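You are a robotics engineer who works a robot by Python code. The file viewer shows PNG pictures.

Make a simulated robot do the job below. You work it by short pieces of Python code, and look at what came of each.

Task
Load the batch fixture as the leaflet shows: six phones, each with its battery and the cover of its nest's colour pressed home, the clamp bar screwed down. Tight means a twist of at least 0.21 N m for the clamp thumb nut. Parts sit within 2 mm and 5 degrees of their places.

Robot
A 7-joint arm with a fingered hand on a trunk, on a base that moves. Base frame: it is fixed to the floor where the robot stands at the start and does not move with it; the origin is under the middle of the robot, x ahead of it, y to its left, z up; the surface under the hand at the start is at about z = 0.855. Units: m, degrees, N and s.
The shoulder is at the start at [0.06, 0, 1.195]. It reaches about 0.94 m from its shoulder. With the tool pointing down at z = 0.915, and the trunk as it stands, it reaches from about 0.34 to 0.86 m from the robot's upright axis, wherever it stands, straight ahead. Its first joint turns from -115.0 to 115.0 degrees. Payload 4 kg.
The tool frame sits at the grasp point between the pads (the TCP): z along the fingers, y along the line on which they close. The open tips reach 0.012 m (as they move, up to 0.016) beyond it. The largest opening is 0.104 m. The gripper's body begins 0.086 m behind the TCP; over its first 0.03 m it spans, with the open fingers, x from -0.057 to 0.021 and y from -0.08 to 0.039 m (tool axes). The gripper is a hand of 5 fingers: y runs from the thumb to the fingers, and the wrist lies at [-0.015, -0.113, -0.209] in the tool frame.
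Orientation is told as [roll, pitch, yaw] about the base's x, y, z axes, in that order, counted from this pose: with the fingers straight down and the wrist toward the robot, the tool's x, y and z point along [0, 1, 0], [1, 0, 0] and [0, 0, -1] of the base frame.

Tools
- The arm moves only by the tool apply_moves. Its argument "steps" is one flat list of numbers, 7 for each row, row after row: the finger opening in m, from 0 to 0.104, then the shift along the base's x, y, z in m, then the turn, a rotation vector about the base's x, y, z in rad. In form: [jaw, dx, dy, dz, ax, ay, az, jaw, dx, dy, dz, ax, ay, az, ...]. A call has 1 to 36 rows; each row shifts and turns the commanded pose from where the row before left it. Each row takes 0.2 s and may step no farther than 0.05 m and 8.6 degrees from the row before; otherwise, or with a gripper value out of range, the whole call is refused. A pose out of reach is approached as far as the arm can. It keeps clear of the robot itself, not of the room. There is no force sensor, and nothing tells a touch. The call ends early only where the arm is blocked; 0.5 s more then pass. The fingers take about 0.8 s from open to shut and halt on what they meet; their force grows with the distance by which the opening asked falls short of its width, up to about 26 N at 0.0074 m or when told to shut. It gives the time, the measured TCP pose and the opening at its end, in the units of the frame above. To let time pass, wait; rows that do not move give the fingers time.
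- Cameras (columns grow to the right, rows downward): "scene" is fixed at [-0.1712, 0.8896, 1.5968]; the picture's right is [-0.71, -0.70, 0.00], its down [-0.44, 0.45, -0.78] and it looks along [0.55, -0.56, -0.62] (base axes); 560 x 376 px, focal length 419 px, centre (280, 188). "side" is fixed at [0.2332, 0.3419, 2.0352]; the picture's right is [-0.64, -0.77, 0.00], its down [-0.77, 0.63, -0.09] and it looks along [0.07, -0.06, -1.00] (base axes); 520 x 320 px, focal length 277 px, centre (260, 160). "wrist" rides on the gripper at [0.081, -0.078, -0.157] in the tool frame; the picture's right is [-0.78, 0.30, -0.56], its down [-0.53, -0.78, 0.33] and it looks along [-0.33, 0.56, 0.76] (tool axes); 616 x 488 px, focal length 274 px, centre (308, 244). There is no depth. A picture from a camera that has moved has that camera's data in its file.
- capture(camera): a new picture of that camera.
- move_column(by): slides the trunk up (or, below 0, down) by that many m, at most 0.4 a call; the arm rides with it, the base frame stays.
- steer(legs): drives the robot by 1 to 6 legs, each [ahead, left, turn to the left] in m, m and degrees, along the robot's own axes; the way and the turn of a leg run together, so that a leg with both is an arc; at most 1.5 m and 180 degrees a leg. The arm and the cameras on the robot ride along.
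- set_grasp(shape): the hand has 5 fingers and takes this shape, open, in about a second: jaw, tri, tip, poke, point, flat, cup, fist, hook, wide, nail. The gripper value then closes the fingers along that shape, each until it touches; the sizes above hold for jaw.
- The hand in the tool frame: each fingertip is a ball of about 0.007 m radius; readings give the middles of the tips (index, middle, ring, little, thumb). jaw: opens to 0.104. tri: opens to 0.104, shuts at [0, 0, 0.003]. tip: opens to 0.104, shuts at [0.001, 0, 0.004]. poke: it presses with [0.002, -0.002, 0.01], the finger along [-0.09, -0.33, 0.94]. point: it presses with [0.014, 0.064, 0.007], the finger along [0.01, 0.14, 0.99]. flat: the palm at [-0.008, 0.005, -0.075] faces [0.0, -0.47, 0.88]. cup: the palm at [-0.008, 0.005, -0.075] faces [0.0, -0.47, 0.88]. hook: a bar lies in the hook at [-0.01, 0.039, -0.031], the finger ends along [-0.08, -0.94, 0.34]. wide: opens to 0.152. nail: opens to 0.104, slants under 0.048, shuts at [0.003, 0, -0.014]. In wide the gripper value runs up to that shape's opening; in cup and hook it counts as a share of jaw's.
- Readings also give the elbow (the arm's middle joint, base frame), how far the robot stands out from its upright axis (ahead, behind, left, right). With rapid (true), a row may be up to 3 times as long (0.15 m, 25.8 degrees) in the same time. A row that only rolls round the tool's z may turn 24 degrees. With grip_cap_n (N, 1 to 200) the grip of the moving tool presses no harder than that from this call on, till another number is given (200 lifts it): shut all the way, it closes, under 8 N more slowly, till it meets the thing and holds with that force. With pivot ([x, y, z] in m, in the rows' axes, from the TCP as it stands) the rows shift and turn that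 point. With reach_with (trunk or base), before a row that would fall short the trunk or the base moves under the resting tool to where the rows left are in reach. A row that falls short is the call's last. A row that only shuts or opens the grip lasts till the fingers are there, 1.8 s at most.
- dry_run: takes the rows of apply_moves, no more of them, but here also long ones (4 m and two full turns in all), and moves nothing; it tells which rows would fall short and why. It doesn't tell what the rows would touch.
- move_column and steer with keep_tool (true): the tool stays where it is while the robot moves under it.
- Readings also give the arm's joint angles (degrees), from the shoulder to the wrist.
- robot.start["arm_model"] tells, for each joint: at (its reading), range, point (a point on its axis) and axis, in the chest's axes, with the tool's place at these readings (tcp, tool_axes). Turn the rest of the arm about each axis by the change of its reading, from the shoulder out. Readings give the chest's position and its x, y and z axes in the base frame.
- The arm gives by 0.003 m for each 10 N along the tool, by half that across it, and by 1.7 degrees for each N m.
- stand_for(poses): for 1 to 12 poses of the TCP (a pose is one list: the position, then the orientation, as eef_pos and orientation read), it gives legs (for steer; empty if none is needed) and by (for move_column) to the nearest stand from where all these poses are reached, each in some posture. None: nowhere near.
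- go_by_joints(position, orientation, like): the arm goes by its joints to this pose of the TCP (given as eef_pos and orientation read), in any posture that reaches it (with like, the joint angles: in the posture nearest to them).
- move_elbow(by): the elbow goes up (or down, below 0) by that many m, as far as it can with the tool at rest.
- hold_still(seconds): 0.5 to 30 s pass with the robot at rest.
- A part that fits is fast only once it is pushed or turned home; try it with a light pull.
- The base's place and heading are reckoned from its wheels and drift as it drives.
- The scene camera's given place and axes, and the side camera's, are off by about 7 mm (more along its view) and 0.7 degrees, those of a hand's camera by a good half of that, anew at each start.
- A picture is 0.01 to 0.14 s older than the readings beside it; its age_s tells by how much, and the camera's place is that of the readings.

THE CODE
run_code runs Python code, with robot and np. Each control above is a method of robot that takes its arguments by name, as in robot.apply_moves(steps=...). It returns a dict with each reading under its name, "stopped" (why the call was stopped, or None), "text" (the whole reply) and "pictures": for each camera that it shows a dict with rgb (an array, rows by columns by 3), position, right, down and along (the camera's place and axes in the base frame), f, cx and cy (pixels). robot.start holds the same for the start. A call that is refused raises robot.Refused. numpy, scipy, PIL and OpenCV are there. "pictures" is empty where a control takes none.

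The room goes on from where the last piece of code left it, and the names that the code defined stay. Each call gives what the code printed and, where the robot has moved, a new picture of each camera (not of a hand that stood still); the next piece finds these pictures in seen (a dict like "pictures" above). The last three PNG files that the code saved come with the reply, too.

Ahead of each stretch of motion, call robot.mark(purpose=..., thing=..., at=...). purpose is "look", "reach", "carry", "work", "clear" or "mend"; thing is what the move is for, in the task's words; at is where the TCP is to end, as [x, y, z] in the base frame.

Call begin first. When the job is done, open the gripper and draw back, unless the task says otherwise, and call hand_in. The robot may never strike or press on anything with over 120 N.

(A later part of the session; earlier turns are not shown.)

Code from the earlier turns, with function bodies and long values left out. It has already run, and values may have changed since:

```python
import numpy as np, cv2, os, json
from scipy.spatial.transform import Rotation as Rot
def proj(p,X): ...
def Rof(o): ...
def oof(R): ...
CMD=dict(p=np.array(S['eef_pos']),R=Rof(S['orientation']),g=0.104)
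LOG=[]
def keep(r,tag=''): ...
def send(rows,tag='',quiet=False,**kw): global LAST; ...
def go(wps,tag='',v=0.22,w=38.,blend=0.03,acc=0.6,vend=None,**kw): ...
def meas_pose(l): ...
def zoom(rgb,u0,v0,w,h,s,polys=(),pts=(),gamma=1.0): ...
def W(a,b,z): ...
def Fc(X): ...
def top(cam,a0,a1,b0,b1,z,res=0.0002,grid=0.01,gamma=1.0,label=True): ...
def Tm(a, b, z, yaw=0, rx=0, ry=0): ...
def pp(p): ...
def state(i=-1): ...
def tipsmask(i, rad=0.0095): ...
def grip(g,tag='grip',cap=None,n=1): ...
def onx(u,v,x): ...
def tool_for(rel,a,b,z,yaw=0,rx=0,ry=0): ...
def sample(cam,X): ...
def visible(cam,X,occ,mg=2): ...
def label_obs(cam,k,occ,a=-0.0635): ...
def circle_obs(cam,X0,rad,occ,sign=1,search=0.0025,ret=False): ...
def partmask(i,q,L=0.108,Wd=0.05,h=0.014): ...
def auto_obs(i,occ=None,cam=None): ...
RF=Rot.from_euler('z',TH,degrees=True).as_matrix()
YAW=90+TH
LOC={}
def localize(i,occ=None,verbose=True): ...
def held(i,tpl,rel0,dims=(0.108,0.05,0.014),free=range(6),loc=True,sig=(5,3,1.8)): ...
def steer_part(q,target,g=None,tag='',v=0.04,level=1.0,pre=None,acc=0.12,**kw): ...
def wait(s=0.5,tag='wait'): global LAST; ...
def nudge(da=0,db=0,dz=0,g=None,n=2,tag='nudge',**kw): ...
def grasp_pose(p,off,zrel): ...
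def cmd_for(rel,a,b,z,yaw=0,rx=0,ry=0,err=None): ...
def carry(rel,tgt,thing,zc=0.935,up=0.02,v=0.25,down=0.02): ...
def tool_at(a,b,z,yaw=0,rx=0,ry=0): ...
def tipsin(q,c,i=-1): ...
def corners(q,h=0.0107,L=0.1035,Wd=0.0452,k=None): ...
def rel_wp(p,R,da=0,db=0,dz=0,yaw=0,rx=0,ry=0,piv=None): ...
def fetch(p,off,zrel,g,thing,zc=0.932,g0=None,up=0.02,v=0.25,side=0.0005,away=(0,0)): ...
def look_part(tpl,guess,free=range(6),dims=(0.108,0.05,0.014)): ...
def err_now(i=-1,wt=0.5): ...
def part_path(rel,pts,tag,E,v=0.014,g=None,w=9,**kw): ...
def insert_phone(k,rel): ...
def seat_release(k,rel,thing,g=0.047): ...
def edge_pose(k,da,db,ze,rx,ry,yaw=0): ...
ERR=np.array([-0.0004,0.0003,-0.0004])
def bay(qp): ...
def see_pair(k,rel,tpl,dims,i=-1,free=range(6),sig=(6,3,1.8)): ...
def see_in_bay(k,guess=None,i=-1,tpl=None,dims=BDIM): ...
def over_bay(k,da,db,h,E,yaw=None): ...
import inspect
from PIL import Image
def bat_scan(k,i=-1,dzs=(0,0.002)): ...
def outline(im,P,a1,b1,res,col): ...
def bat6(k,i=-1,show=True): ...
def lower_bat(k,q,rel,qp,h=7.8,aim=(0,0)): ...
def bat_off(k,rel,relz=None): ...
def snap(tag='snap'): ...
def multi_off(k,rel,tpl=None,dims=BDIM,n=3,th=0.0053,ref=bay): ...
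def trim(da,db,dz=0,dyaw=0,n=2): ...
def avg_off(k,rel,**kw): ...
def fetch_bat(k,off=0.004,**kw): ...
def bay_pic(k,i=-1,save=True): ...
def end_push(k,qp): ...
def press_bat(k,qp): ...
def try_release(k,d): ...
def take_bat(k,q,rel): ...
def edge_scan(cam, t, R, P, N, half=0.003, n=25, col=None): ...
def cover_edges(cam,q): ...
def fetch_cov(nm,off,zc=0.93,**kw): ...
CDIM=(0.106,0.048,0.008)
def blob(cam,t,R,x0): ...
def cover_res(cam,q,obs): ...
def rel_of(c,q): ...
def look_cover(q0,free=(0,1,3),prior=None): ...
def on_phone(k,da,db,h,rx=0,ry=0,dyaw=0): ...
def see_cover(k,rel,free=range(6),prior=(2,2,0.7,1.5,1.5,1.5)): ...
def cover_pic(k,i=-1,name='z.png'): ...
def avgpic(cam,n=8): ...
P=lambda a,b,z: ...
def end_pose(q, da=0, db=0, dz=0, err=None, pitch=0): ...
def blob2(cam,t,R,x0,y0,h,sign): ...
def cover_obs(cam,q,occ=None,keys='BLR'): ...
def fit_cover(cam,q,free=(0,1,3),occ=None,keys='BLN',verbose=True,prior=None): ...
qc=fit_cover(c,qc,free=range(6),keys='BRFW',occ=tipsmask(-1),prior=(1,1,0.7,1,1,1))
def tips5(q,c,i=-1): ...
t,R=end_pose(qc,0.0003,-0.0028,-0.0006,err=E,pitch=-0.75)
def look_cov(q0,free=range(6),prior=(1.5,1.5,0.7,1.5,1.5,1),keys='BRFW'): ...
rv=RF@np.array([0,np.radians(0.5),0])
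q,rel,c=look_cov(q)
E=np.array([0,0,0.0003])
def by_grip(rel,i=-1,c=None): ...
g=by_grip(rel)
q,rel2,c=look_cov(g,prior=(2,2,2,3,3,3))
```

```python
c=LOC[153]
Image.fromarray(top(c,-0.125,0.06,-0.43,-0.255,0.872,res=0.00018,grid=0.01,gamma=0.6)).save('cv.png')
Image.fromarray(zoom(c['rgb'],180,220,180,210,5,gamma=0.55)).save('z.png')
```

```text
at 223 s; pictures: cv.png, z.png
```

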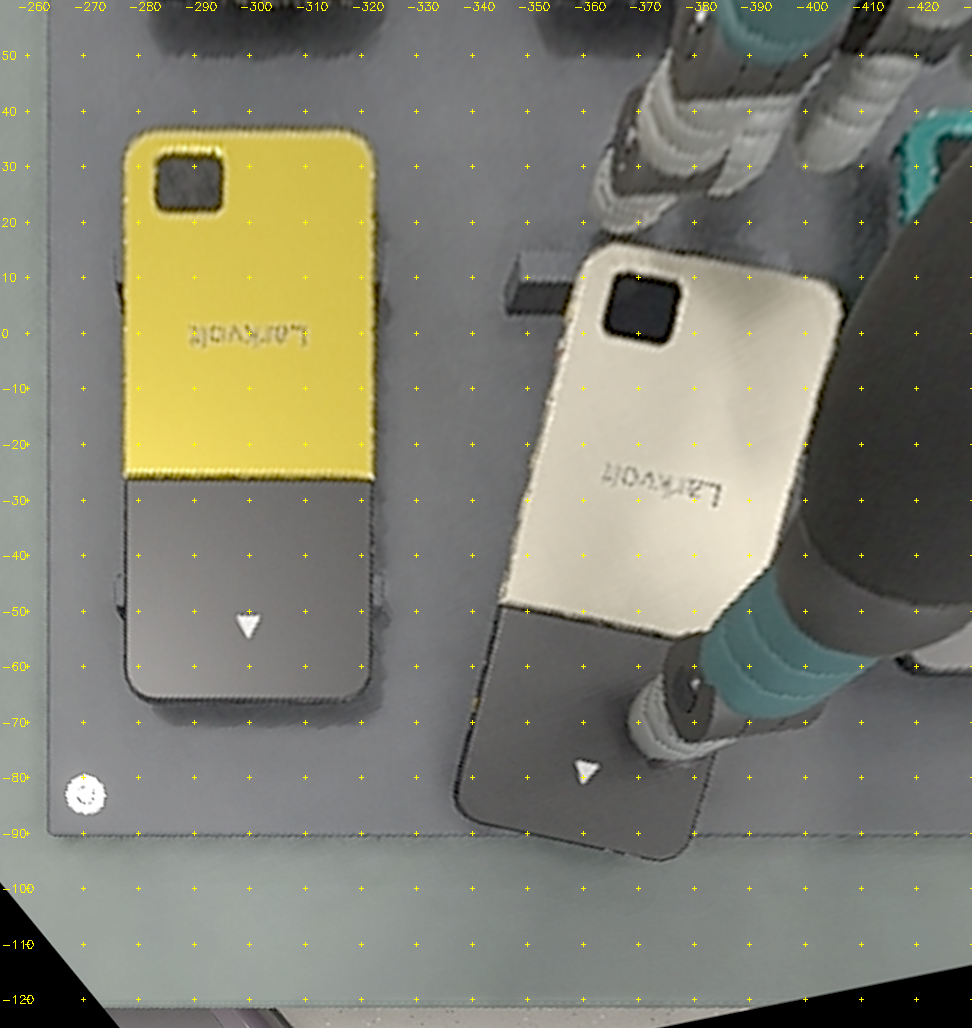

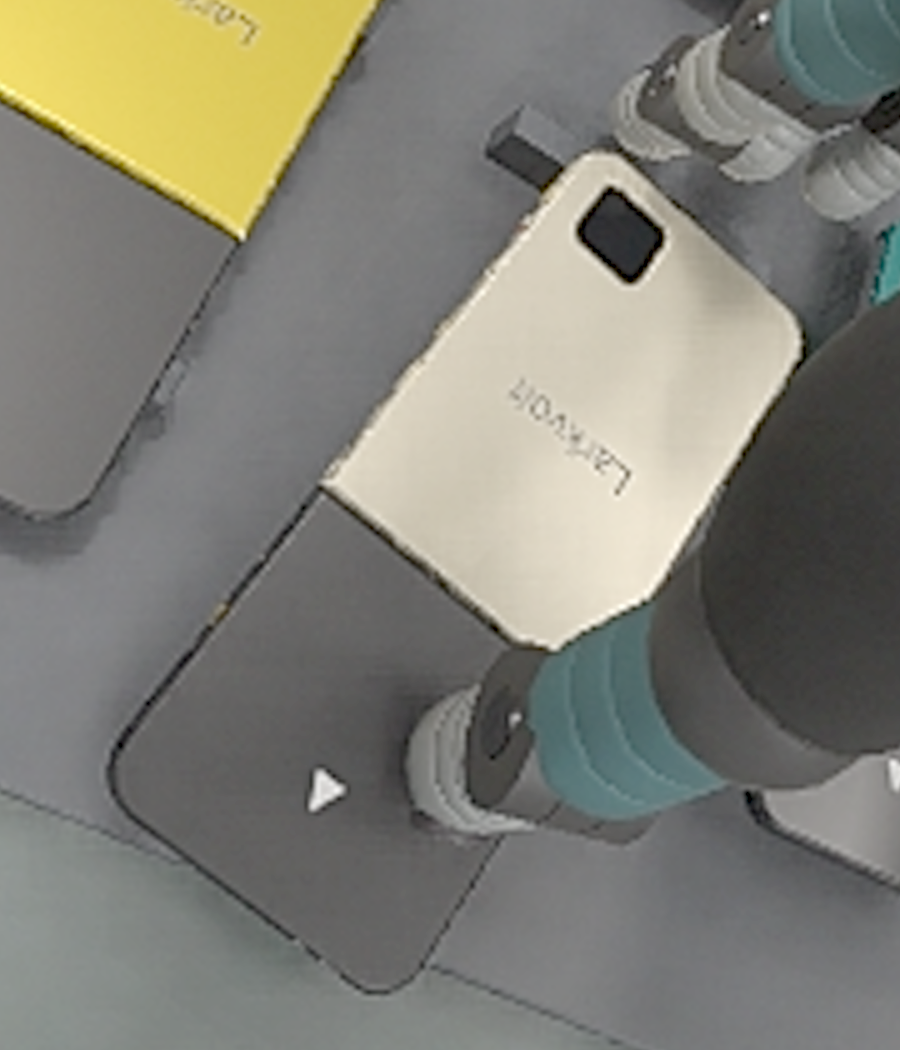

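```python
for g in([-0.041,-0.368,0.872,-12,0,-6],[-0.040,-0.3675,0.872,-12,-3,-8]):
    q=fit_cover(c,np.array(g),free=range(6),keys='BLRFW',occ=tipsmask(153))
tips5(q,c,153)
qy=fit_cover(c,np.r_[-0.0147,-0.2999,0.872,0,0,0],free=range(6),keys='BLRFW')
```

```text
cover a -41.83 b -369.79 z 872.99 yaw -12.26 rx -3.07 ry -7.17 | {'t': [-0.08, 0.05], 'W': [-0.42, 0.01]} {'B': (13, -0.1, 0.11), 'L': (26, -0.09, 0.32), 'F': (11, -0.02, 0.1)}
  cover a -41.82 b -369.80 z 872.96 yaw -12.25 rx -3.08 ry -7.18 | {'t': [-0.09, 0.05], 'W': [-0.41, 0.01]} {'B': (13, -0.1, 0.11), 'L': (26, -0.09, 0.32), 'F': (11, -0.02, 0.1)}
  tips in part frame [[65.0, 16.9, -8.9], [74.5, 0.3, -9.6], [79.4, -15.0, -6.5], [84.8, -32.0, 7.5], [-24.3, -11.6, 3.1]]
  cover a -14.12 b -299.81 z 870.62 yaw -0.09 rx 0.09 ry -0.42 | {'t': [-0.23, 0.04], 'W': [-0.28, 0.18]} {'B': (20, -0.04, 0.14), 'L': (26, -0.03, 0.07), 'R': (26, -0.01, 0.1), 'F': (12, 0.03, 0.05)}
at 223 s; pictures: none, as the robot has not moved
```

```python
robot.mark(purpose='mend',thing='slide the cream cover back onto its rails',at=list(CMD['p']+RF@[0.015,-0.0065,0.001]))
g=CMD['g']
r=send([[g,0,0,-0.002,0,0,0],[g,*(RF@[0.001,-0.002,0]),0,0,0],[g,*(RF@[0.0015,-0.0025,0.0002]),0,0,0],[g,*(RF@[0.0015,-0.002,0.0003]),0,0,0]],'slide cover');state()
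q,rel2,c=look_cov(q+[0.003,-0.004,0,0,3,-1.5],prior=(4,4,2,4,4,3),keys='BLRFW')
Image.fromarray(top(c,-0.125,0.06,-0.43,-0.255,0.872,res=0.00022,grid=0.01,gamma=0.6)).save('cv.png')
```

```text
# 154 slide cover t 224.4 pos [0.3929, -0.1336, 0.8756] ori [1.9, -0.1, 4.6] w 0.0921 stopped None | cmd [ 0.3935 -0.1338  0.876 ] [ 1.77 -0.21  4.55] q [23.4, 57.3, -36.1, 116.9, 108.8, 58.6, -144.7]
  tcp(F) mm [ -14.58 -380.98  876.23] ori [  1.8   -0.12 -89.45] meas-cmd(F) [-0.6   0.21  0.2 ] w 0.0921 tips [[6.0, 49.6, 6.0], [-12.1, 52.7, 4.7], [0.4, -52.9, 3.0]]
  loc 154 ['bt_fr', 'bt_nr', 'cv_fl', 'cv_nl', 'cv_nr', 'fx_fr'] rms 0.32 shift(F) [-0.05 -0.    0.97] [-0.08  0.07 -0.  ] true-cmd(F) [-0.65  0.21  1.17]
  cover a -41.69 b -370.33 z 871.71 yaw -11.93 rx -2.31 ry -9.54 | {'t': [-0.24, 0.05], 'W': [-0.34, 0.01]} {'B': (16, -0.04, 0.12), 'L': (26, -0.04, 0.24), 'F': (12, 0.03, 0.06)}
  rel [ 10.74 -26.96   5.8 ]
  tips in part frame [[74.7, 12.4, -12.3], [81.7, -4.6, -13.4], [84.3, -19.9, -9.8], [90.2, -36.7, 4.3], [-22.3, -16.0, 5.6]]
at 224 s; pictures: scene, wrist, side, cv.png
```

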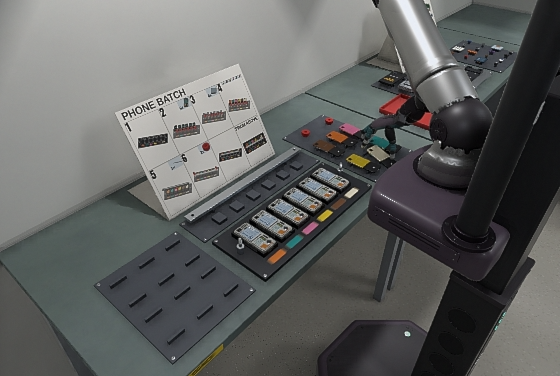

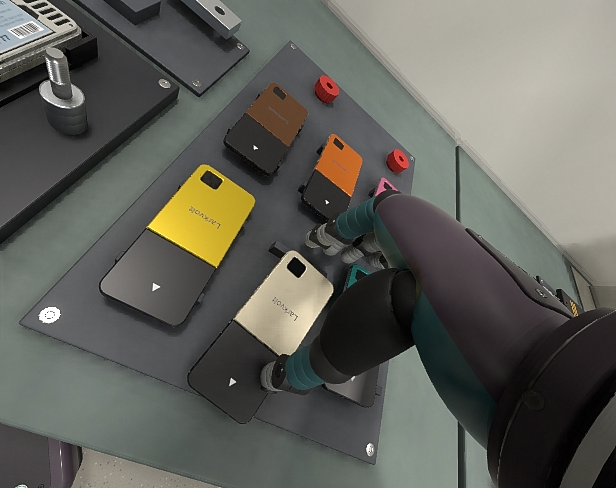

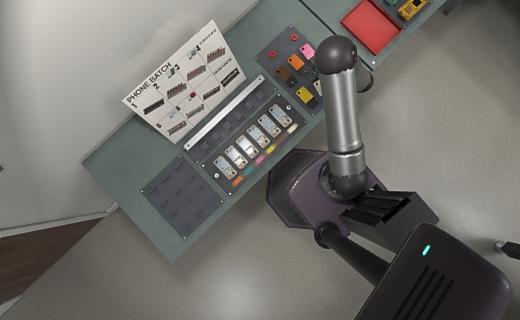

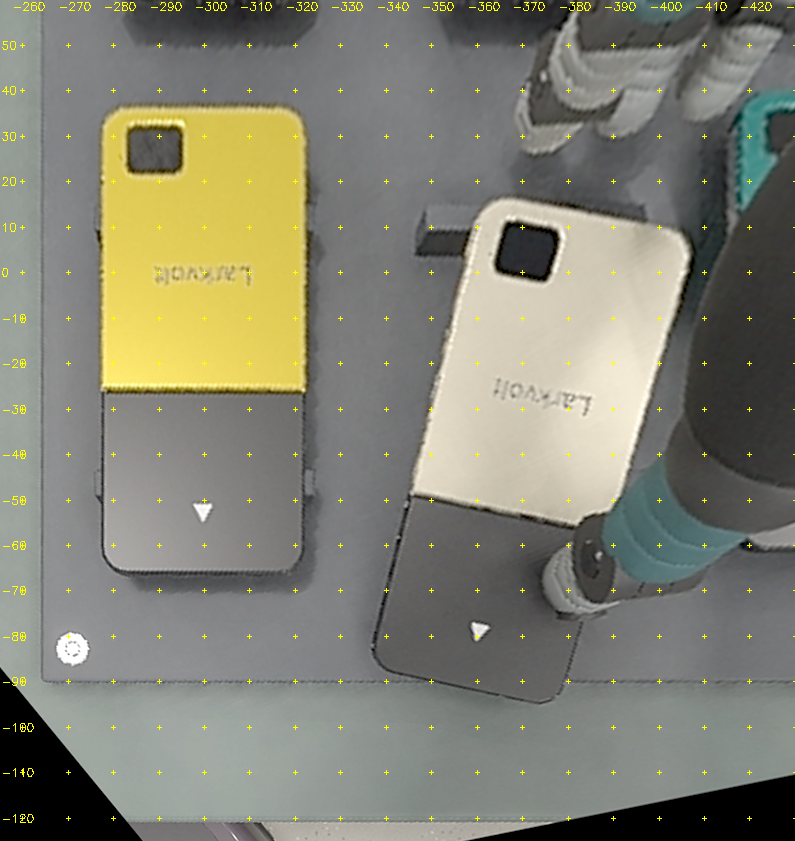

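```python
robot.mark(purpose='mend',thing='cream cover',at=list(CMD['p']+[0,0,0.04]))
g=CMD['g']
r=send([[g,0,0,dz,0,0,0] for dz in(0.002,0.003,0.005,0.01,0.012,0.008)],'lift off');state()
r=robot.set_grasp(shape='tri');CMD['g']=0.104;LAST=r;keep(r,'tri');print(r['text'])
c=localize(-1)
Image.fromarray(top(c,-0.125,0.06,-0.43,-0.255,0.872,res=0.00022,grid=0.01,gamma=0.6)).save('cv.png')
for g in([-0.041,-0.370,0.870,-12,-5,5],[-0.041,-0.370,0.871,-12,-3,-8],[-0.041,-0.370,0.872,-12,0,0]):
    q=fit_cover(c,np.array(g),free=range(6),keys='BLRFW',occ=tipsmask(-1))
qy=fit_cover(c,np.r_[-0.0147,-0.2999,0.872,0,0,0],free=range(6),keys='BLRFW')
```

```text
# 155 lift off t 226.2 pos [0.3938, -0.1333, 0.917] ori [1.9, -0.1, 4.6] w 0.0921 stopped None | cmd [ 0.3935 -0.1338  0.916 ] [ 1.77 -0.21  4.55] q [21.6, 50.6, -38.9, 118.8, 102.7, 57.5, -139.7]
  tcp(F) mm [ -13.44 -380.15  916.46] ori [  1.81  -0.05 -89.46] meas-cmd(F) [0.54 1.04 0.43] w 0.0921 tips [[6.0, 49.6, 6.0], [-12.1, 52.7, 4.7], [0.4, -52.9, 3.0]]
t: 227.1
eef_pos: [0.394, -0.1334, 0.9173]
orientation: [1.9, -0.1, 4.6]
gripper_width: 0.1027
shape: tri
fingertips: [[0.008, 0.0563, 0.0042], [-0.0089, 0.0581, 0.0044], [-0.0255, -0.0066, -0.05], [-0.0372, -0.0095, -0.056], [0.0, -0.0602, 0.0018]]
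joint angles: [21.6, 50.6, -38.9, 118.8, 102.7, 57.5, -139.6]
elbow: [0.3304, 0.0244, 1.4171]
trunk travel left (down, up): [-0.775, 0.215]
robot x, y, heading: [0.019, 0.1199, -0.1]
stands out: [0.451, 0.276, 0.276, 0.345]
chest position: [0.0216, 0.1235, 1.1951]
chest axes: [[1.0, 0.0, -0.0012], [0.0, 1.0, 0.0003], [0.0012, -0.0003, 1.0]]
  loc 156 ['bt_fr', 'bt_nr', 'cv_nl', 'cv_nr', 'fx_fr'] rms 0.14 shift(F) [-0.83 -0.55  0.28] [-0.04  0.02  0.01] true-cmd(F) [-0.1   0.39  0.98]
  cover a -41.37 b -370.60 z 869.39 yaw -13.42 rx -6.55 ry 4.41 | {'t': [-0.69, -0.04], 'W': [2.92, 0.08]} {'B': (20, 0.01, 0.13), 'L': (26, 0.03, 0.27), 'R': (26, 0.06, 0.3), 'F': (4, -0.11, 0.11)}
  cover a -40.87 b -371.01 z 868.64 yaw -11.61 rx -3.95 ry -3.24 | {'t': [-0.47, -0.02], 'W': [-0.15, 0.08]} {'B': (20, -0.02, 0.17), 'L': (26, -0.05, 0.22), 'R': (26, -0.03, 0.09), 'F': (12, 0.04, 0.09)}
  cover a -40.86 b -371.02 z 868.60 yaw -11.60 rx -3.99 ry -3.27 | {'t': [-0.47, -0.02], 'W': [-0.15, 0.07]} {'B': (20, -0.02, 0.17), 'L': (26, -0.05, 0.22), 'R': (26, -0.02, 0.09), 'F': (12, 0.05, 0.09)}
  cover a -14.01 b -299.81 z 870.34 yaw -0.20 rx 0.34 ry -0.25 | {'t': [-0.44, 0.03], 'W': [-0.38, 0.29]} {'B': (20, -0.05, 0.13), 'L': (26, -0.01, 0.07), 'R': (26, 0.01, 0.1), 'F': (12, 0.01, 0.08)}
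at 227 s; pictures: scene, wrist, side, cv.png
```

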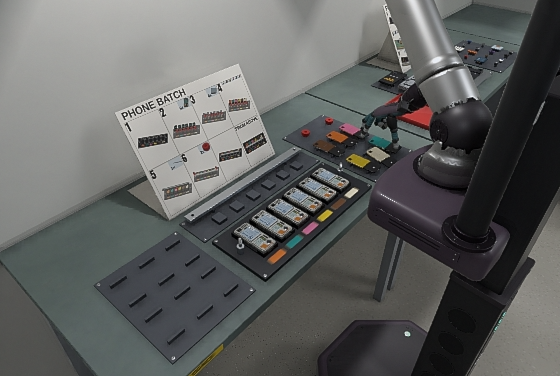

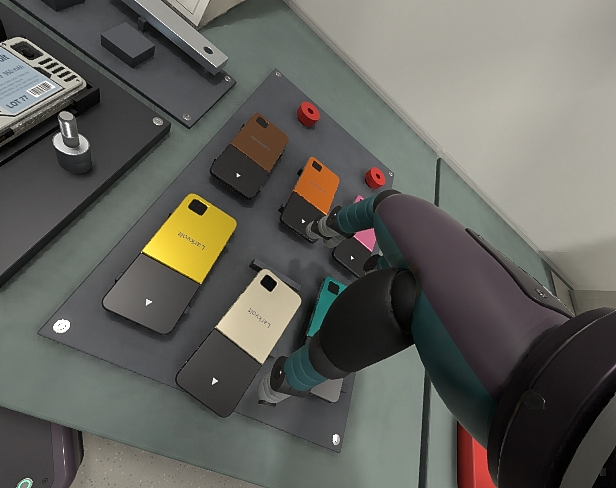

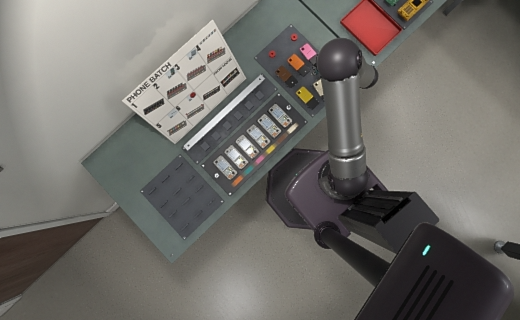

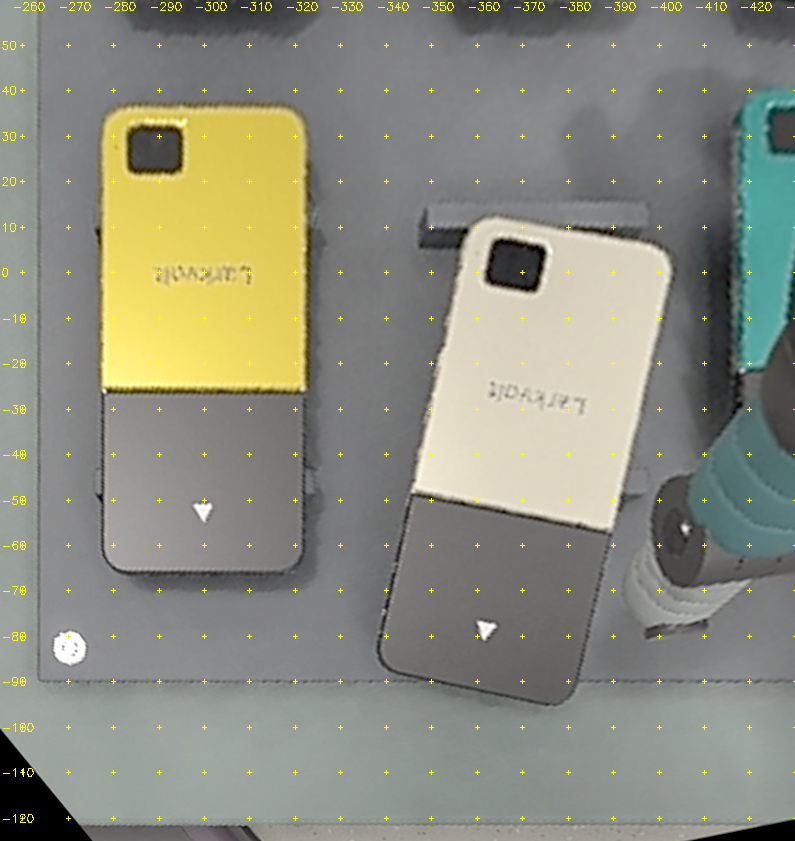

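```python
R_SIDE=Rof([0,0,YAW])
def side_pose(q,da=0,db=0,dz=0,err=None,roll=0):
    t,R=Tm(*q);Rt=R@Rot.from_euler('x',roll,degrees=True).as_matrix()@RF.T@R_SIDE
    return t+R@np.array([da,db,dz])-RF@(ERR if err is None else err),Rt
qc=np.array([-0.0415,-0.3710,0.8707,-11.4,-4.3,-3.0])
t,R=side_pose(qc,0.016,-0.0003,0.009,roll=1.5,err=np.array([-0.0005,0.0003,0.0002]))
print(robot.dry_run(steps=[0.05,*(t-CMD['p']),*Rot.from_matrix(R@CMD['R'].T).as_rotvec()])['text'])
robot.mark(purpose='mend',thing='cream cover',at=list(t))
r=go([(t+[0,0,0.02],R,0.049),(t,R,0.049)],'over cream cover',v=0.12,w=40,blend=0.008,acc=0.3,vend=0.15);state()
q,rel,c=look_cov(qc,keys='BLFWN',prior=(2,2,1,2,2,2))
qy=fit_cover(c,np.r_[-0.0147,-0.2999,0.872,0,0,0],free=(0,1,2),keys='BLFW',occ=tipsmask(-1))
```

```text
every row is in reach
fingertips at the last pose, as now bent (base frame): [[0.38, -0.072, 0.874], [0.398, -0.072, 0.875], [0.402, -0.135, 0.932], [0.414, -0.139, 0.939], [0.373, -0.187, 0.882]]
# 157 over cream cover t 230.4 pos [0.3809, -0.1289, 0.8818] ori [-2.9, 2.6, 82.2] w 0.0477 stopped None | cmd [ 0.3812 -0.1274  0.8803] [-3.    2.8  82.52] q [29.5, 58.4, -28.3, 96.2, 54.7, 70.0, -172.5]
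  tcp(F) mm [ -25.97 -374.63  881.66] ori [ -2.99   2.58 -11.91] meas-cmd(F) [-0.25 -0.63  1.34] w 0.0477 tips [[9.0, 32.2, 3.9], [-8.7, 32.6, 4.7], [-0.2, -32.0, 3.2]]
  loc 157 ['L4', 'L5', 'cv_nl', 'fx_nr'] rms 0.19 shift(F) [-0.07  0.44  0.72] [0.02 0.   0.05] true-cmd(F) [-0.32 -0.19  2.07]
  cover a -40.97 b -370.48 z 870.40 yaw -12.02 rx -4.43 ry -2.84 | {'t': [-0.2, 0.0], 'W': [-0.04, 0.07]} {'B': (20, -0.05, 0.16), 'L': (25, -0.02, 0.12), 'N': (10, -0.0, 0.06)}
  rel [15.96  1.09 11.13]
  tips in part frame [[6.8, 30.9, 8.3], [24.5, 31.4, 7.5], [40.2, -10.0, 65.2], [51.6, -11.2, 73.4], [16.3, -33.3, 6.9]]
  cover a -14.24 b -299.61 z 871.53 yaw 0.00 rx 0.00 ry 0.00 | {'t': [0.01, 0.46], 'W': [1.27, -1.35]} {'B': (20, -0.0, 0.5), 'L': (14, 0.01, 0.42)}
at 230 s; pictures: scene, wrist, side
```

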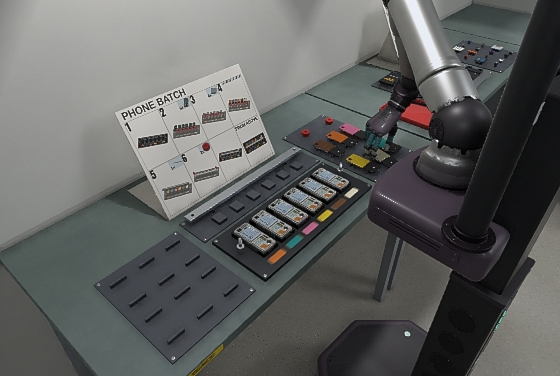

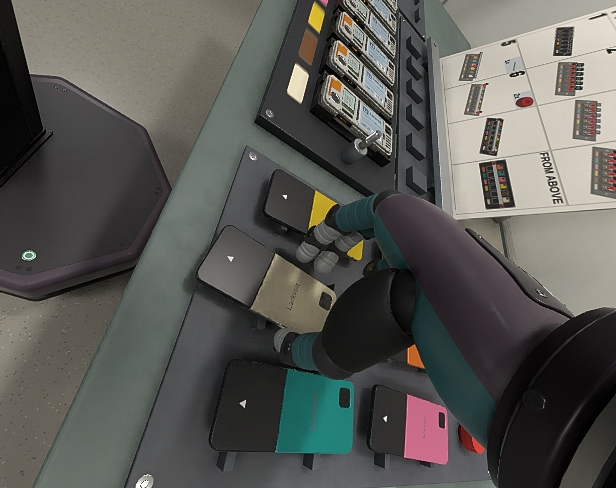

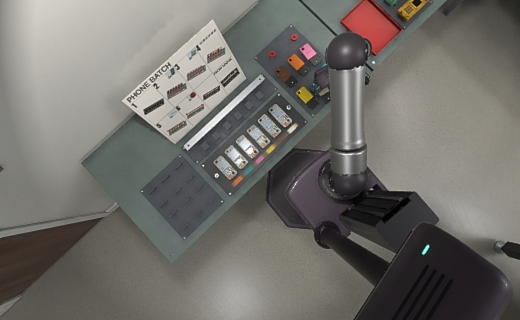

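```python
t0,R0=Tm(*q);d=R0@np.array([0,0.0007,-0.0118])
r=send([[CMD['g'],*(d*f),0,0,0] for f in(0.4,0.4,0.2)],'at cream cover');state()
q,rel,c=look_cov(q,keys='BLFWN',prior=(2,2,1,2,2,2))
```

```text
# 158 at cream cover t 231.3 pos [0.3821, -0.128, 0.8693] ori [-2.9, 2.6, 82.2] w 0.0479 stopped None | cmd [ 0.3818 -0.1277  0.8685] [-172.87    1.18  164.42] q [30.6, 60.1, -26.6, 95.3, 54.8, 68.5, -172.7]
  tcp(F) mm [ -24.92 -374.46  868.95] ori [-87.49 -36.34  28.16] meas-cmd(F) [ 0.28 -0.13  0.43] w 0.0479 tips [[9.0, 32.2, 3.9], [-8.7, 32.6, 4.7], [-0.2, -32.0, 3.2]]
  loc 158 ['cv_nl'] rms 0.04 shift(F) [ 0.67  3.12 -2.28] [-0.01 -0.01 -0.01] true-cmd(F) [ 0.94  2.99 -1.85]
  cover a -41.25 b -371.28 z 873.73 yaw -12.19 rx -22.58 ry 11.35 | {'t': [-0.57, -2.45]} {'B': (17, 0.01, 1.15), 'L': (7, -0.04, 0.42), 'N': (3, -0.32, 1.22)}
  rel [11.35  0.11 14.49]
  tips in part frame [[0.3, 31.1, -13.5], [10.6, 26.6, -27.1], [74.5, 21.3, 7.2], [87.9, 21.9, 2.9], [24.4, -23.1, 12.8]]
at 231 s; pictures: scene, wrist, side
```

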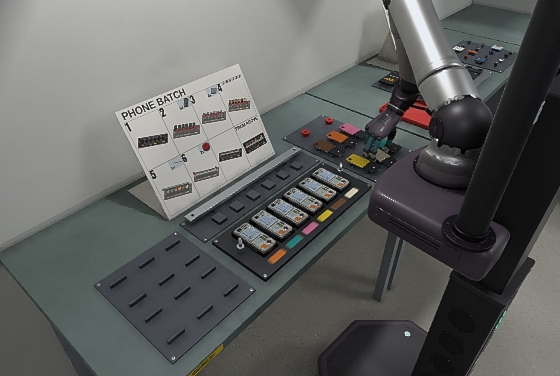

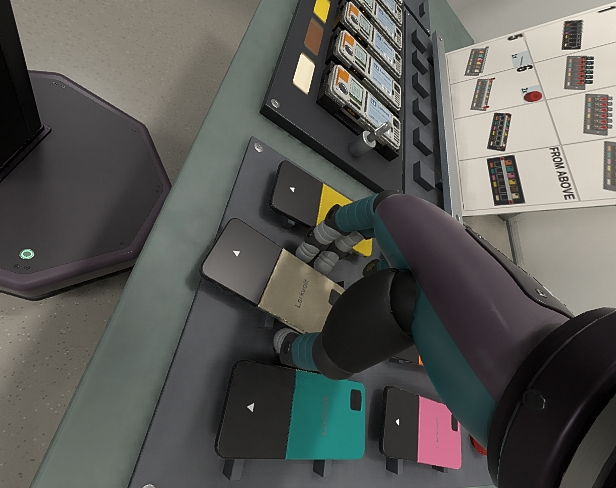

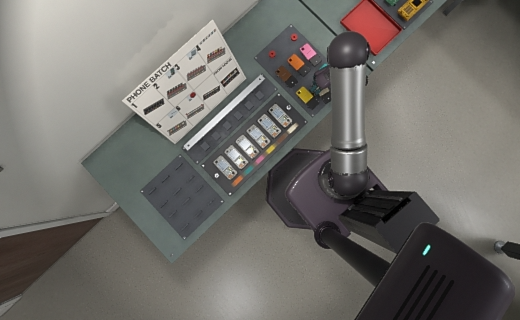

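```python
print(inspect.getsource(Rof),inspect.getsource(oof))
R0=np.array([[0,1,0],[1,0,0],[0,0,-1.]])
print(oof(CMD['R']));state()
q,rel,c=look_cov(np.array([-0.04097,-0.37048,0.8704,-12.02,-4.43,-2.84]),keys='BLFWN',prior=(2,2,1,2,2,2))
```

```text
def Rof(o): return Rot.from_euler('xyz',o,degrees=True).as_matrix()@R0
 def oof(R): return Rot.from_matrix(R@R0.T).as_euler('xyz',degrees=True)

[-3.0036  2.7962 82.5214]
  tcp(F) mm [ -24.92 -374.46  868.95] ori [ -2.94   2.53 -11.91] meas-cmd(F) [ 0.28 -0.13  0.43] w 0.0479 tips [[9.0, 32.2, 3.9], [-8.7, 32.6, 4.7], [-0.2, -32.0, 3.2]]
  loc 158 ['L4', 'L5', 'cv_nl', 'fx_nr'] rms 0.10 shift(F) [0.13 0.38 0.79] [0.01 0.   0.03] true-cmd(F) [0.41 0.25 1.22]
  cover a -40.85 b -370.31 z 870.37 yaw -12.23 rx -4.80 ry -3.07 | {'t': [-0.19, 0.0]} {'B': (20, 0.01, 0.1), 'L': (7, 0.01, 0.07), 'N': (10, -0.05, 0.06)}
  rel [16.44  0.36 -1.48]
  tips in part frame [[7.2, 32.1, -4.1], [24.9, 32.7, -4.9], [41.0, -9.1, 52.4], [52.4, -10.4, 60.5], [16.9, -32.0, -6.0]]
at 231 s; pictures: none, as the robot has not moved
```

```python
grip(0.0,'grip cover',cap=10)
q,rel,c=look_cov(q,keys='BLFWN',prior=(2,2,1,2,2,2))
E=np.array([0,0.0003,0.0006])
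robot.mark(purpose='carry',thing='cream cover',at=list(W(0.027,-0.16,0.894)))
part_path(rel,[(q[0]+0.002,q[1],0.877,q[3],-2,-1.5),(q[0]+0.008,q[1]-0.001,0.8805,q[3]+5,0,0)],'lift cover',E,v=0.04,w=20)
g=by_grip(rel);print(pp(g))
q,rel2,c=look_cov(g,keys='BLFWN',prior=(2,2,1.5,3,3,3))
```

```text
# 159 grip cover t 232.8 pos [0.3821, -0.1279, 0.8691] ori [-2.9, 2.6, 82.2] w 0.0291 stopped None | cmd [ 0.3818 -0.1277  0.8685] [-3.    2.8  82.52] q [30.6, 60.1, -26.6, 95.3, 54.8, 68.5, -172.8]
  tcp(F) mm [ -24.9  -374.3   868.81] ori [ -2.94   2.53 -11.91] meas-cmd(F) [0.29 0.03 0.29] w 0.0291 tips [[8.4, 18.0, 3.3], [-8.3, 18.8, 2.5], [1.2, -11.3, -0.3]]
  loc 159 ['L4', 'L5', 'cv_nl', 'fx_nr'] rms 0.12 shift(F) [0.04 0.28 0.7 ] [0.02 0.   0.02] true-cmd(F) [0.34 0.31 0.99]
  cover a -44.55 b -377.33 z 874.62 yaw -10.86 rx 27.57 ry -12.96 | {'t': [-2.7, -0.01], 'W': [0.01, 0.01]} {'B': (16, 0.05, 0.88), 'L': (2, -0.14, 0.7), 'N': (11, -0.04, 0.76)}
  rel [18.32 -7.51 -5.73]
  tips in part frame [[8.4, 16.6, -22.0], [25.0, 16.1, -24.2], [52.7, 24.1, 41.5], [64.3, 25.0, 44.4], [15.9, -7.6, -5.2]]
# 160 lift cover t 235.8 pos [0.3876, -0.1309, 0.8689] ori [10.0, 30.0, 87.9] w 0.0002 stopped None | cmd [ 0.3879 -0.1314  0.8685] [ 9.8  30.24 87.7 ] q [10.0, 57.6, -33.0, 100.8, 42.8, 46.9, -149.4]
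  tcp(F) mm [ -19.84 -378.05  869.1 ] ori [ 9.92 30.06 -6.24] meas-cmd(F) [-0.49  0.41  0.55] w 0.0002 tips [[8.7, 2.9, 3.6], [-9.1, 3.7, 3.3], [0.0, -5.0, 1.3]]
a -37.02 b -378.28 z 880.48 yaw -5.79 rx 0.19 ry 0.10
  loc 160 ['bt_fr', 'bt_nr', 'cv_nl', 'cv_nr', 'fx_fr', 'fx_nr'] rms 0.31 shift(F) [-0.81 -1.03  0.31] [-0.08  0.06 -0.02] true-cmd(F) [-1.3  -0.62  0.87]
  cover a -36.74 b -376.89 z 892.45 yaw -12.40 rx 1.34 ry -5.91 | {'t': [-3.51, 0.01], 'W': [0.0, -0.0]} {'B': (16, 0.56, 1.18), 'N': (4, -0.28, 1.69)}
  rel [ 19.47 -11.19 -17.02]
  tips in part frame [[4.1, 1.2, -26.9], [21.3, 2.3, -31.5], [51.1, 30.9, 24.5], [64.0, 33.3, 27.1], [14.2, -4.2, -23.1]]
at 236 s; pictures: scene, wrist, side
```

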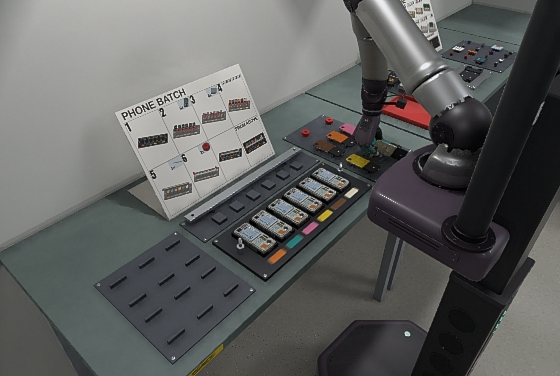

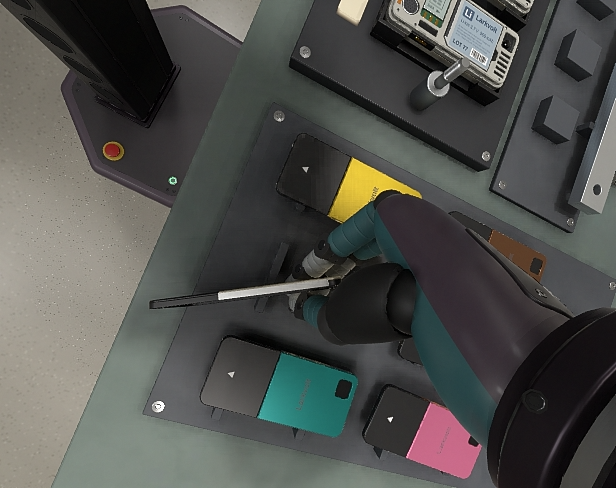

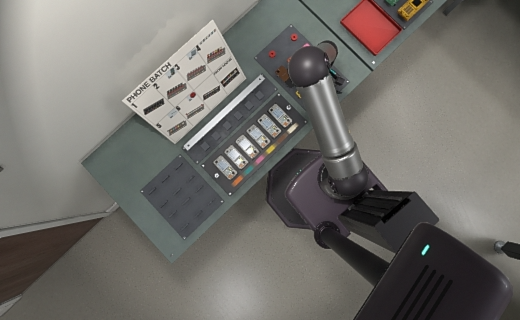

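```python
Image.fromarray(np.hstack([zoom(LOG[159]['pic']['rgb'],170,190,200,200,4.5,gamma=0.6),zoom(LOG[160]['pic']['rgb'],140,190,240,200,4.5,gamma=0.6)])).save('z.png')
S1=avgpic('scene');D1=avgpic('side')
u=proj(S1,W(-0.04,-0.38,0.88))+[5,-8];v=proj(D1,W(-0.04,-0.38,0.88))
Image.fromarray(np.hstack([zoom(S1['rgb'],u[0]-35,u[1]-30,70,60,13,gamma=0.6),zoom(D1['rgb'],v[0]-30,v[1]-30,60,60,13,gamma=0.6)])).save('s.png')
print((LOG[159]['tips']*1e3).round(1),(LOG[160]['tips']*1e3).round(1))
```

```text
[[  8.4  18.    3.3]
 [ -8.3  18.8   2.5]
 [-25.2  -7.2 -62.2]
 [-36.1  -7.8 -67.1]
 [  1.2 -11.3  -0.3]] [[  8.7   2.9   3.6]
 [ -9.1   3.7   3.3]
 [-24.2  -4.9 -64.1]
 [-36.1  -6.  -70.2]
 [  0.   -5.    1.3]]
at 236 s; pictures: z.png, s.png
```

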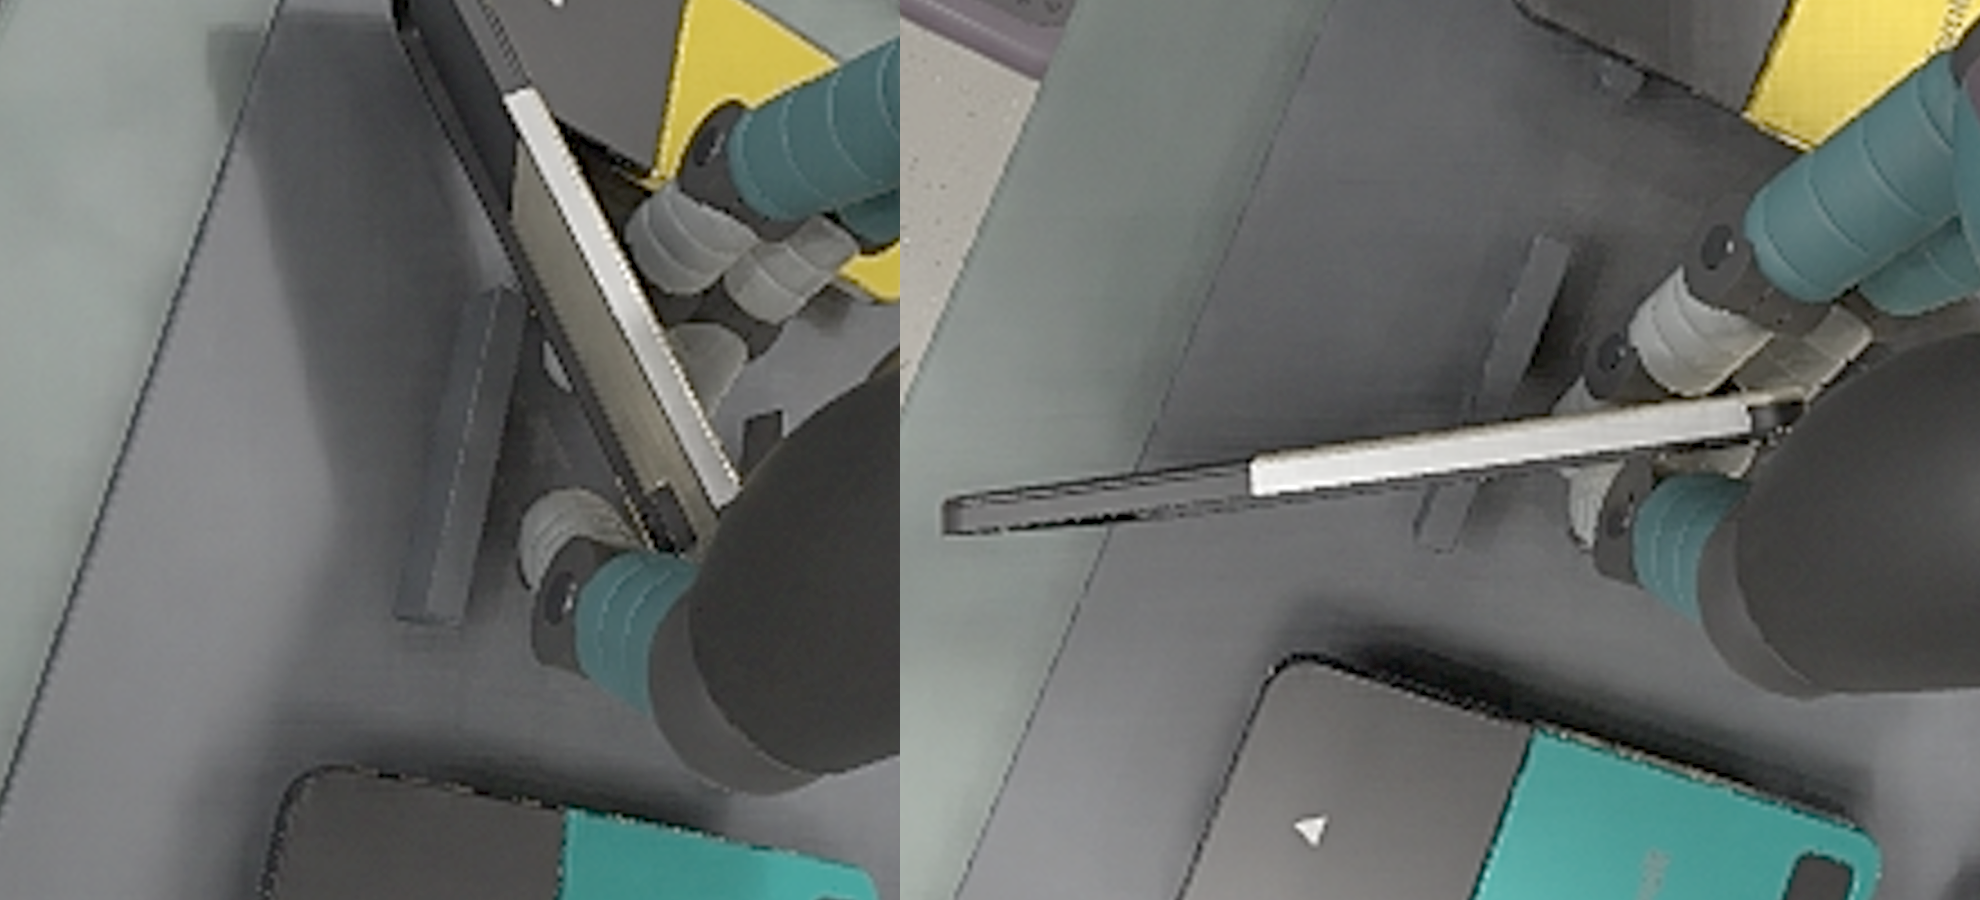

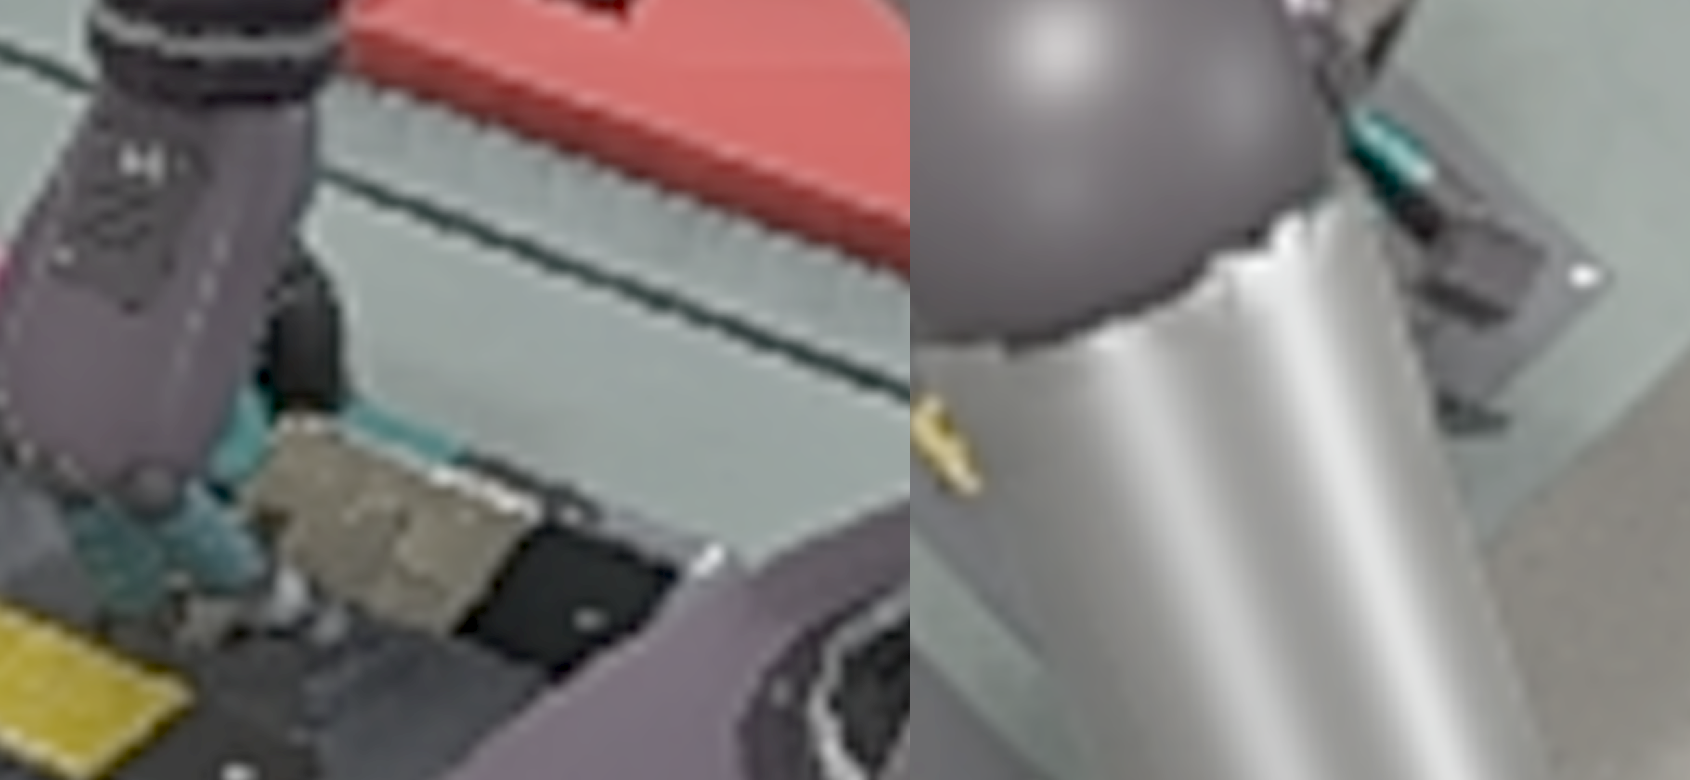

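```python
Wp=avgpic('wrist',8)
im=zoom(Wp['rgb'],140,255,215,75,9,gamma=0.55)
def ticks(im,u0,v0,s,step=10):
    im=im.copy();h,w=im.shape[:2]
    for u in range(int(np.ceil(u0/step))*step,int(u0+w/s),step):
        cv2.putText(im,str(u),(int((u-u0)*s)-12,12),0,0.4,(255,255,0),1)
        for v in range(int(np.ceil(v0/step))*step,int(v0+h/s),step): cv2.drawMarker(im,(int((u-u0)*s),int((v-v0)*s)),(255,255,0),0,4,1)
    for v in range(int(np.ceil(v0/step))*step,int(v0+h/s),step): cv2.putText(im,str(v),(1,int((v-v0)*s)+4),0,0.4,(255,255,0),1)
    return im
Image.fromarray(ticks(im,140,255,9)).save('z.png')
S1=avgpic('scene',16)
Image.fromarray(ticks(zoom(S1['rgb'],345,125,65,50,20,gamma=0.55),345,125,20,5)).save('s.png')
Image.fromarray(ticks(zoom(LOG[159]['pic']['rgb'],235,150,120,175,6,gamma=0.5),235,150,6)).save('z2.png')
```

```text
at 236 s; pictures: z.png, s.png, z2.png
```

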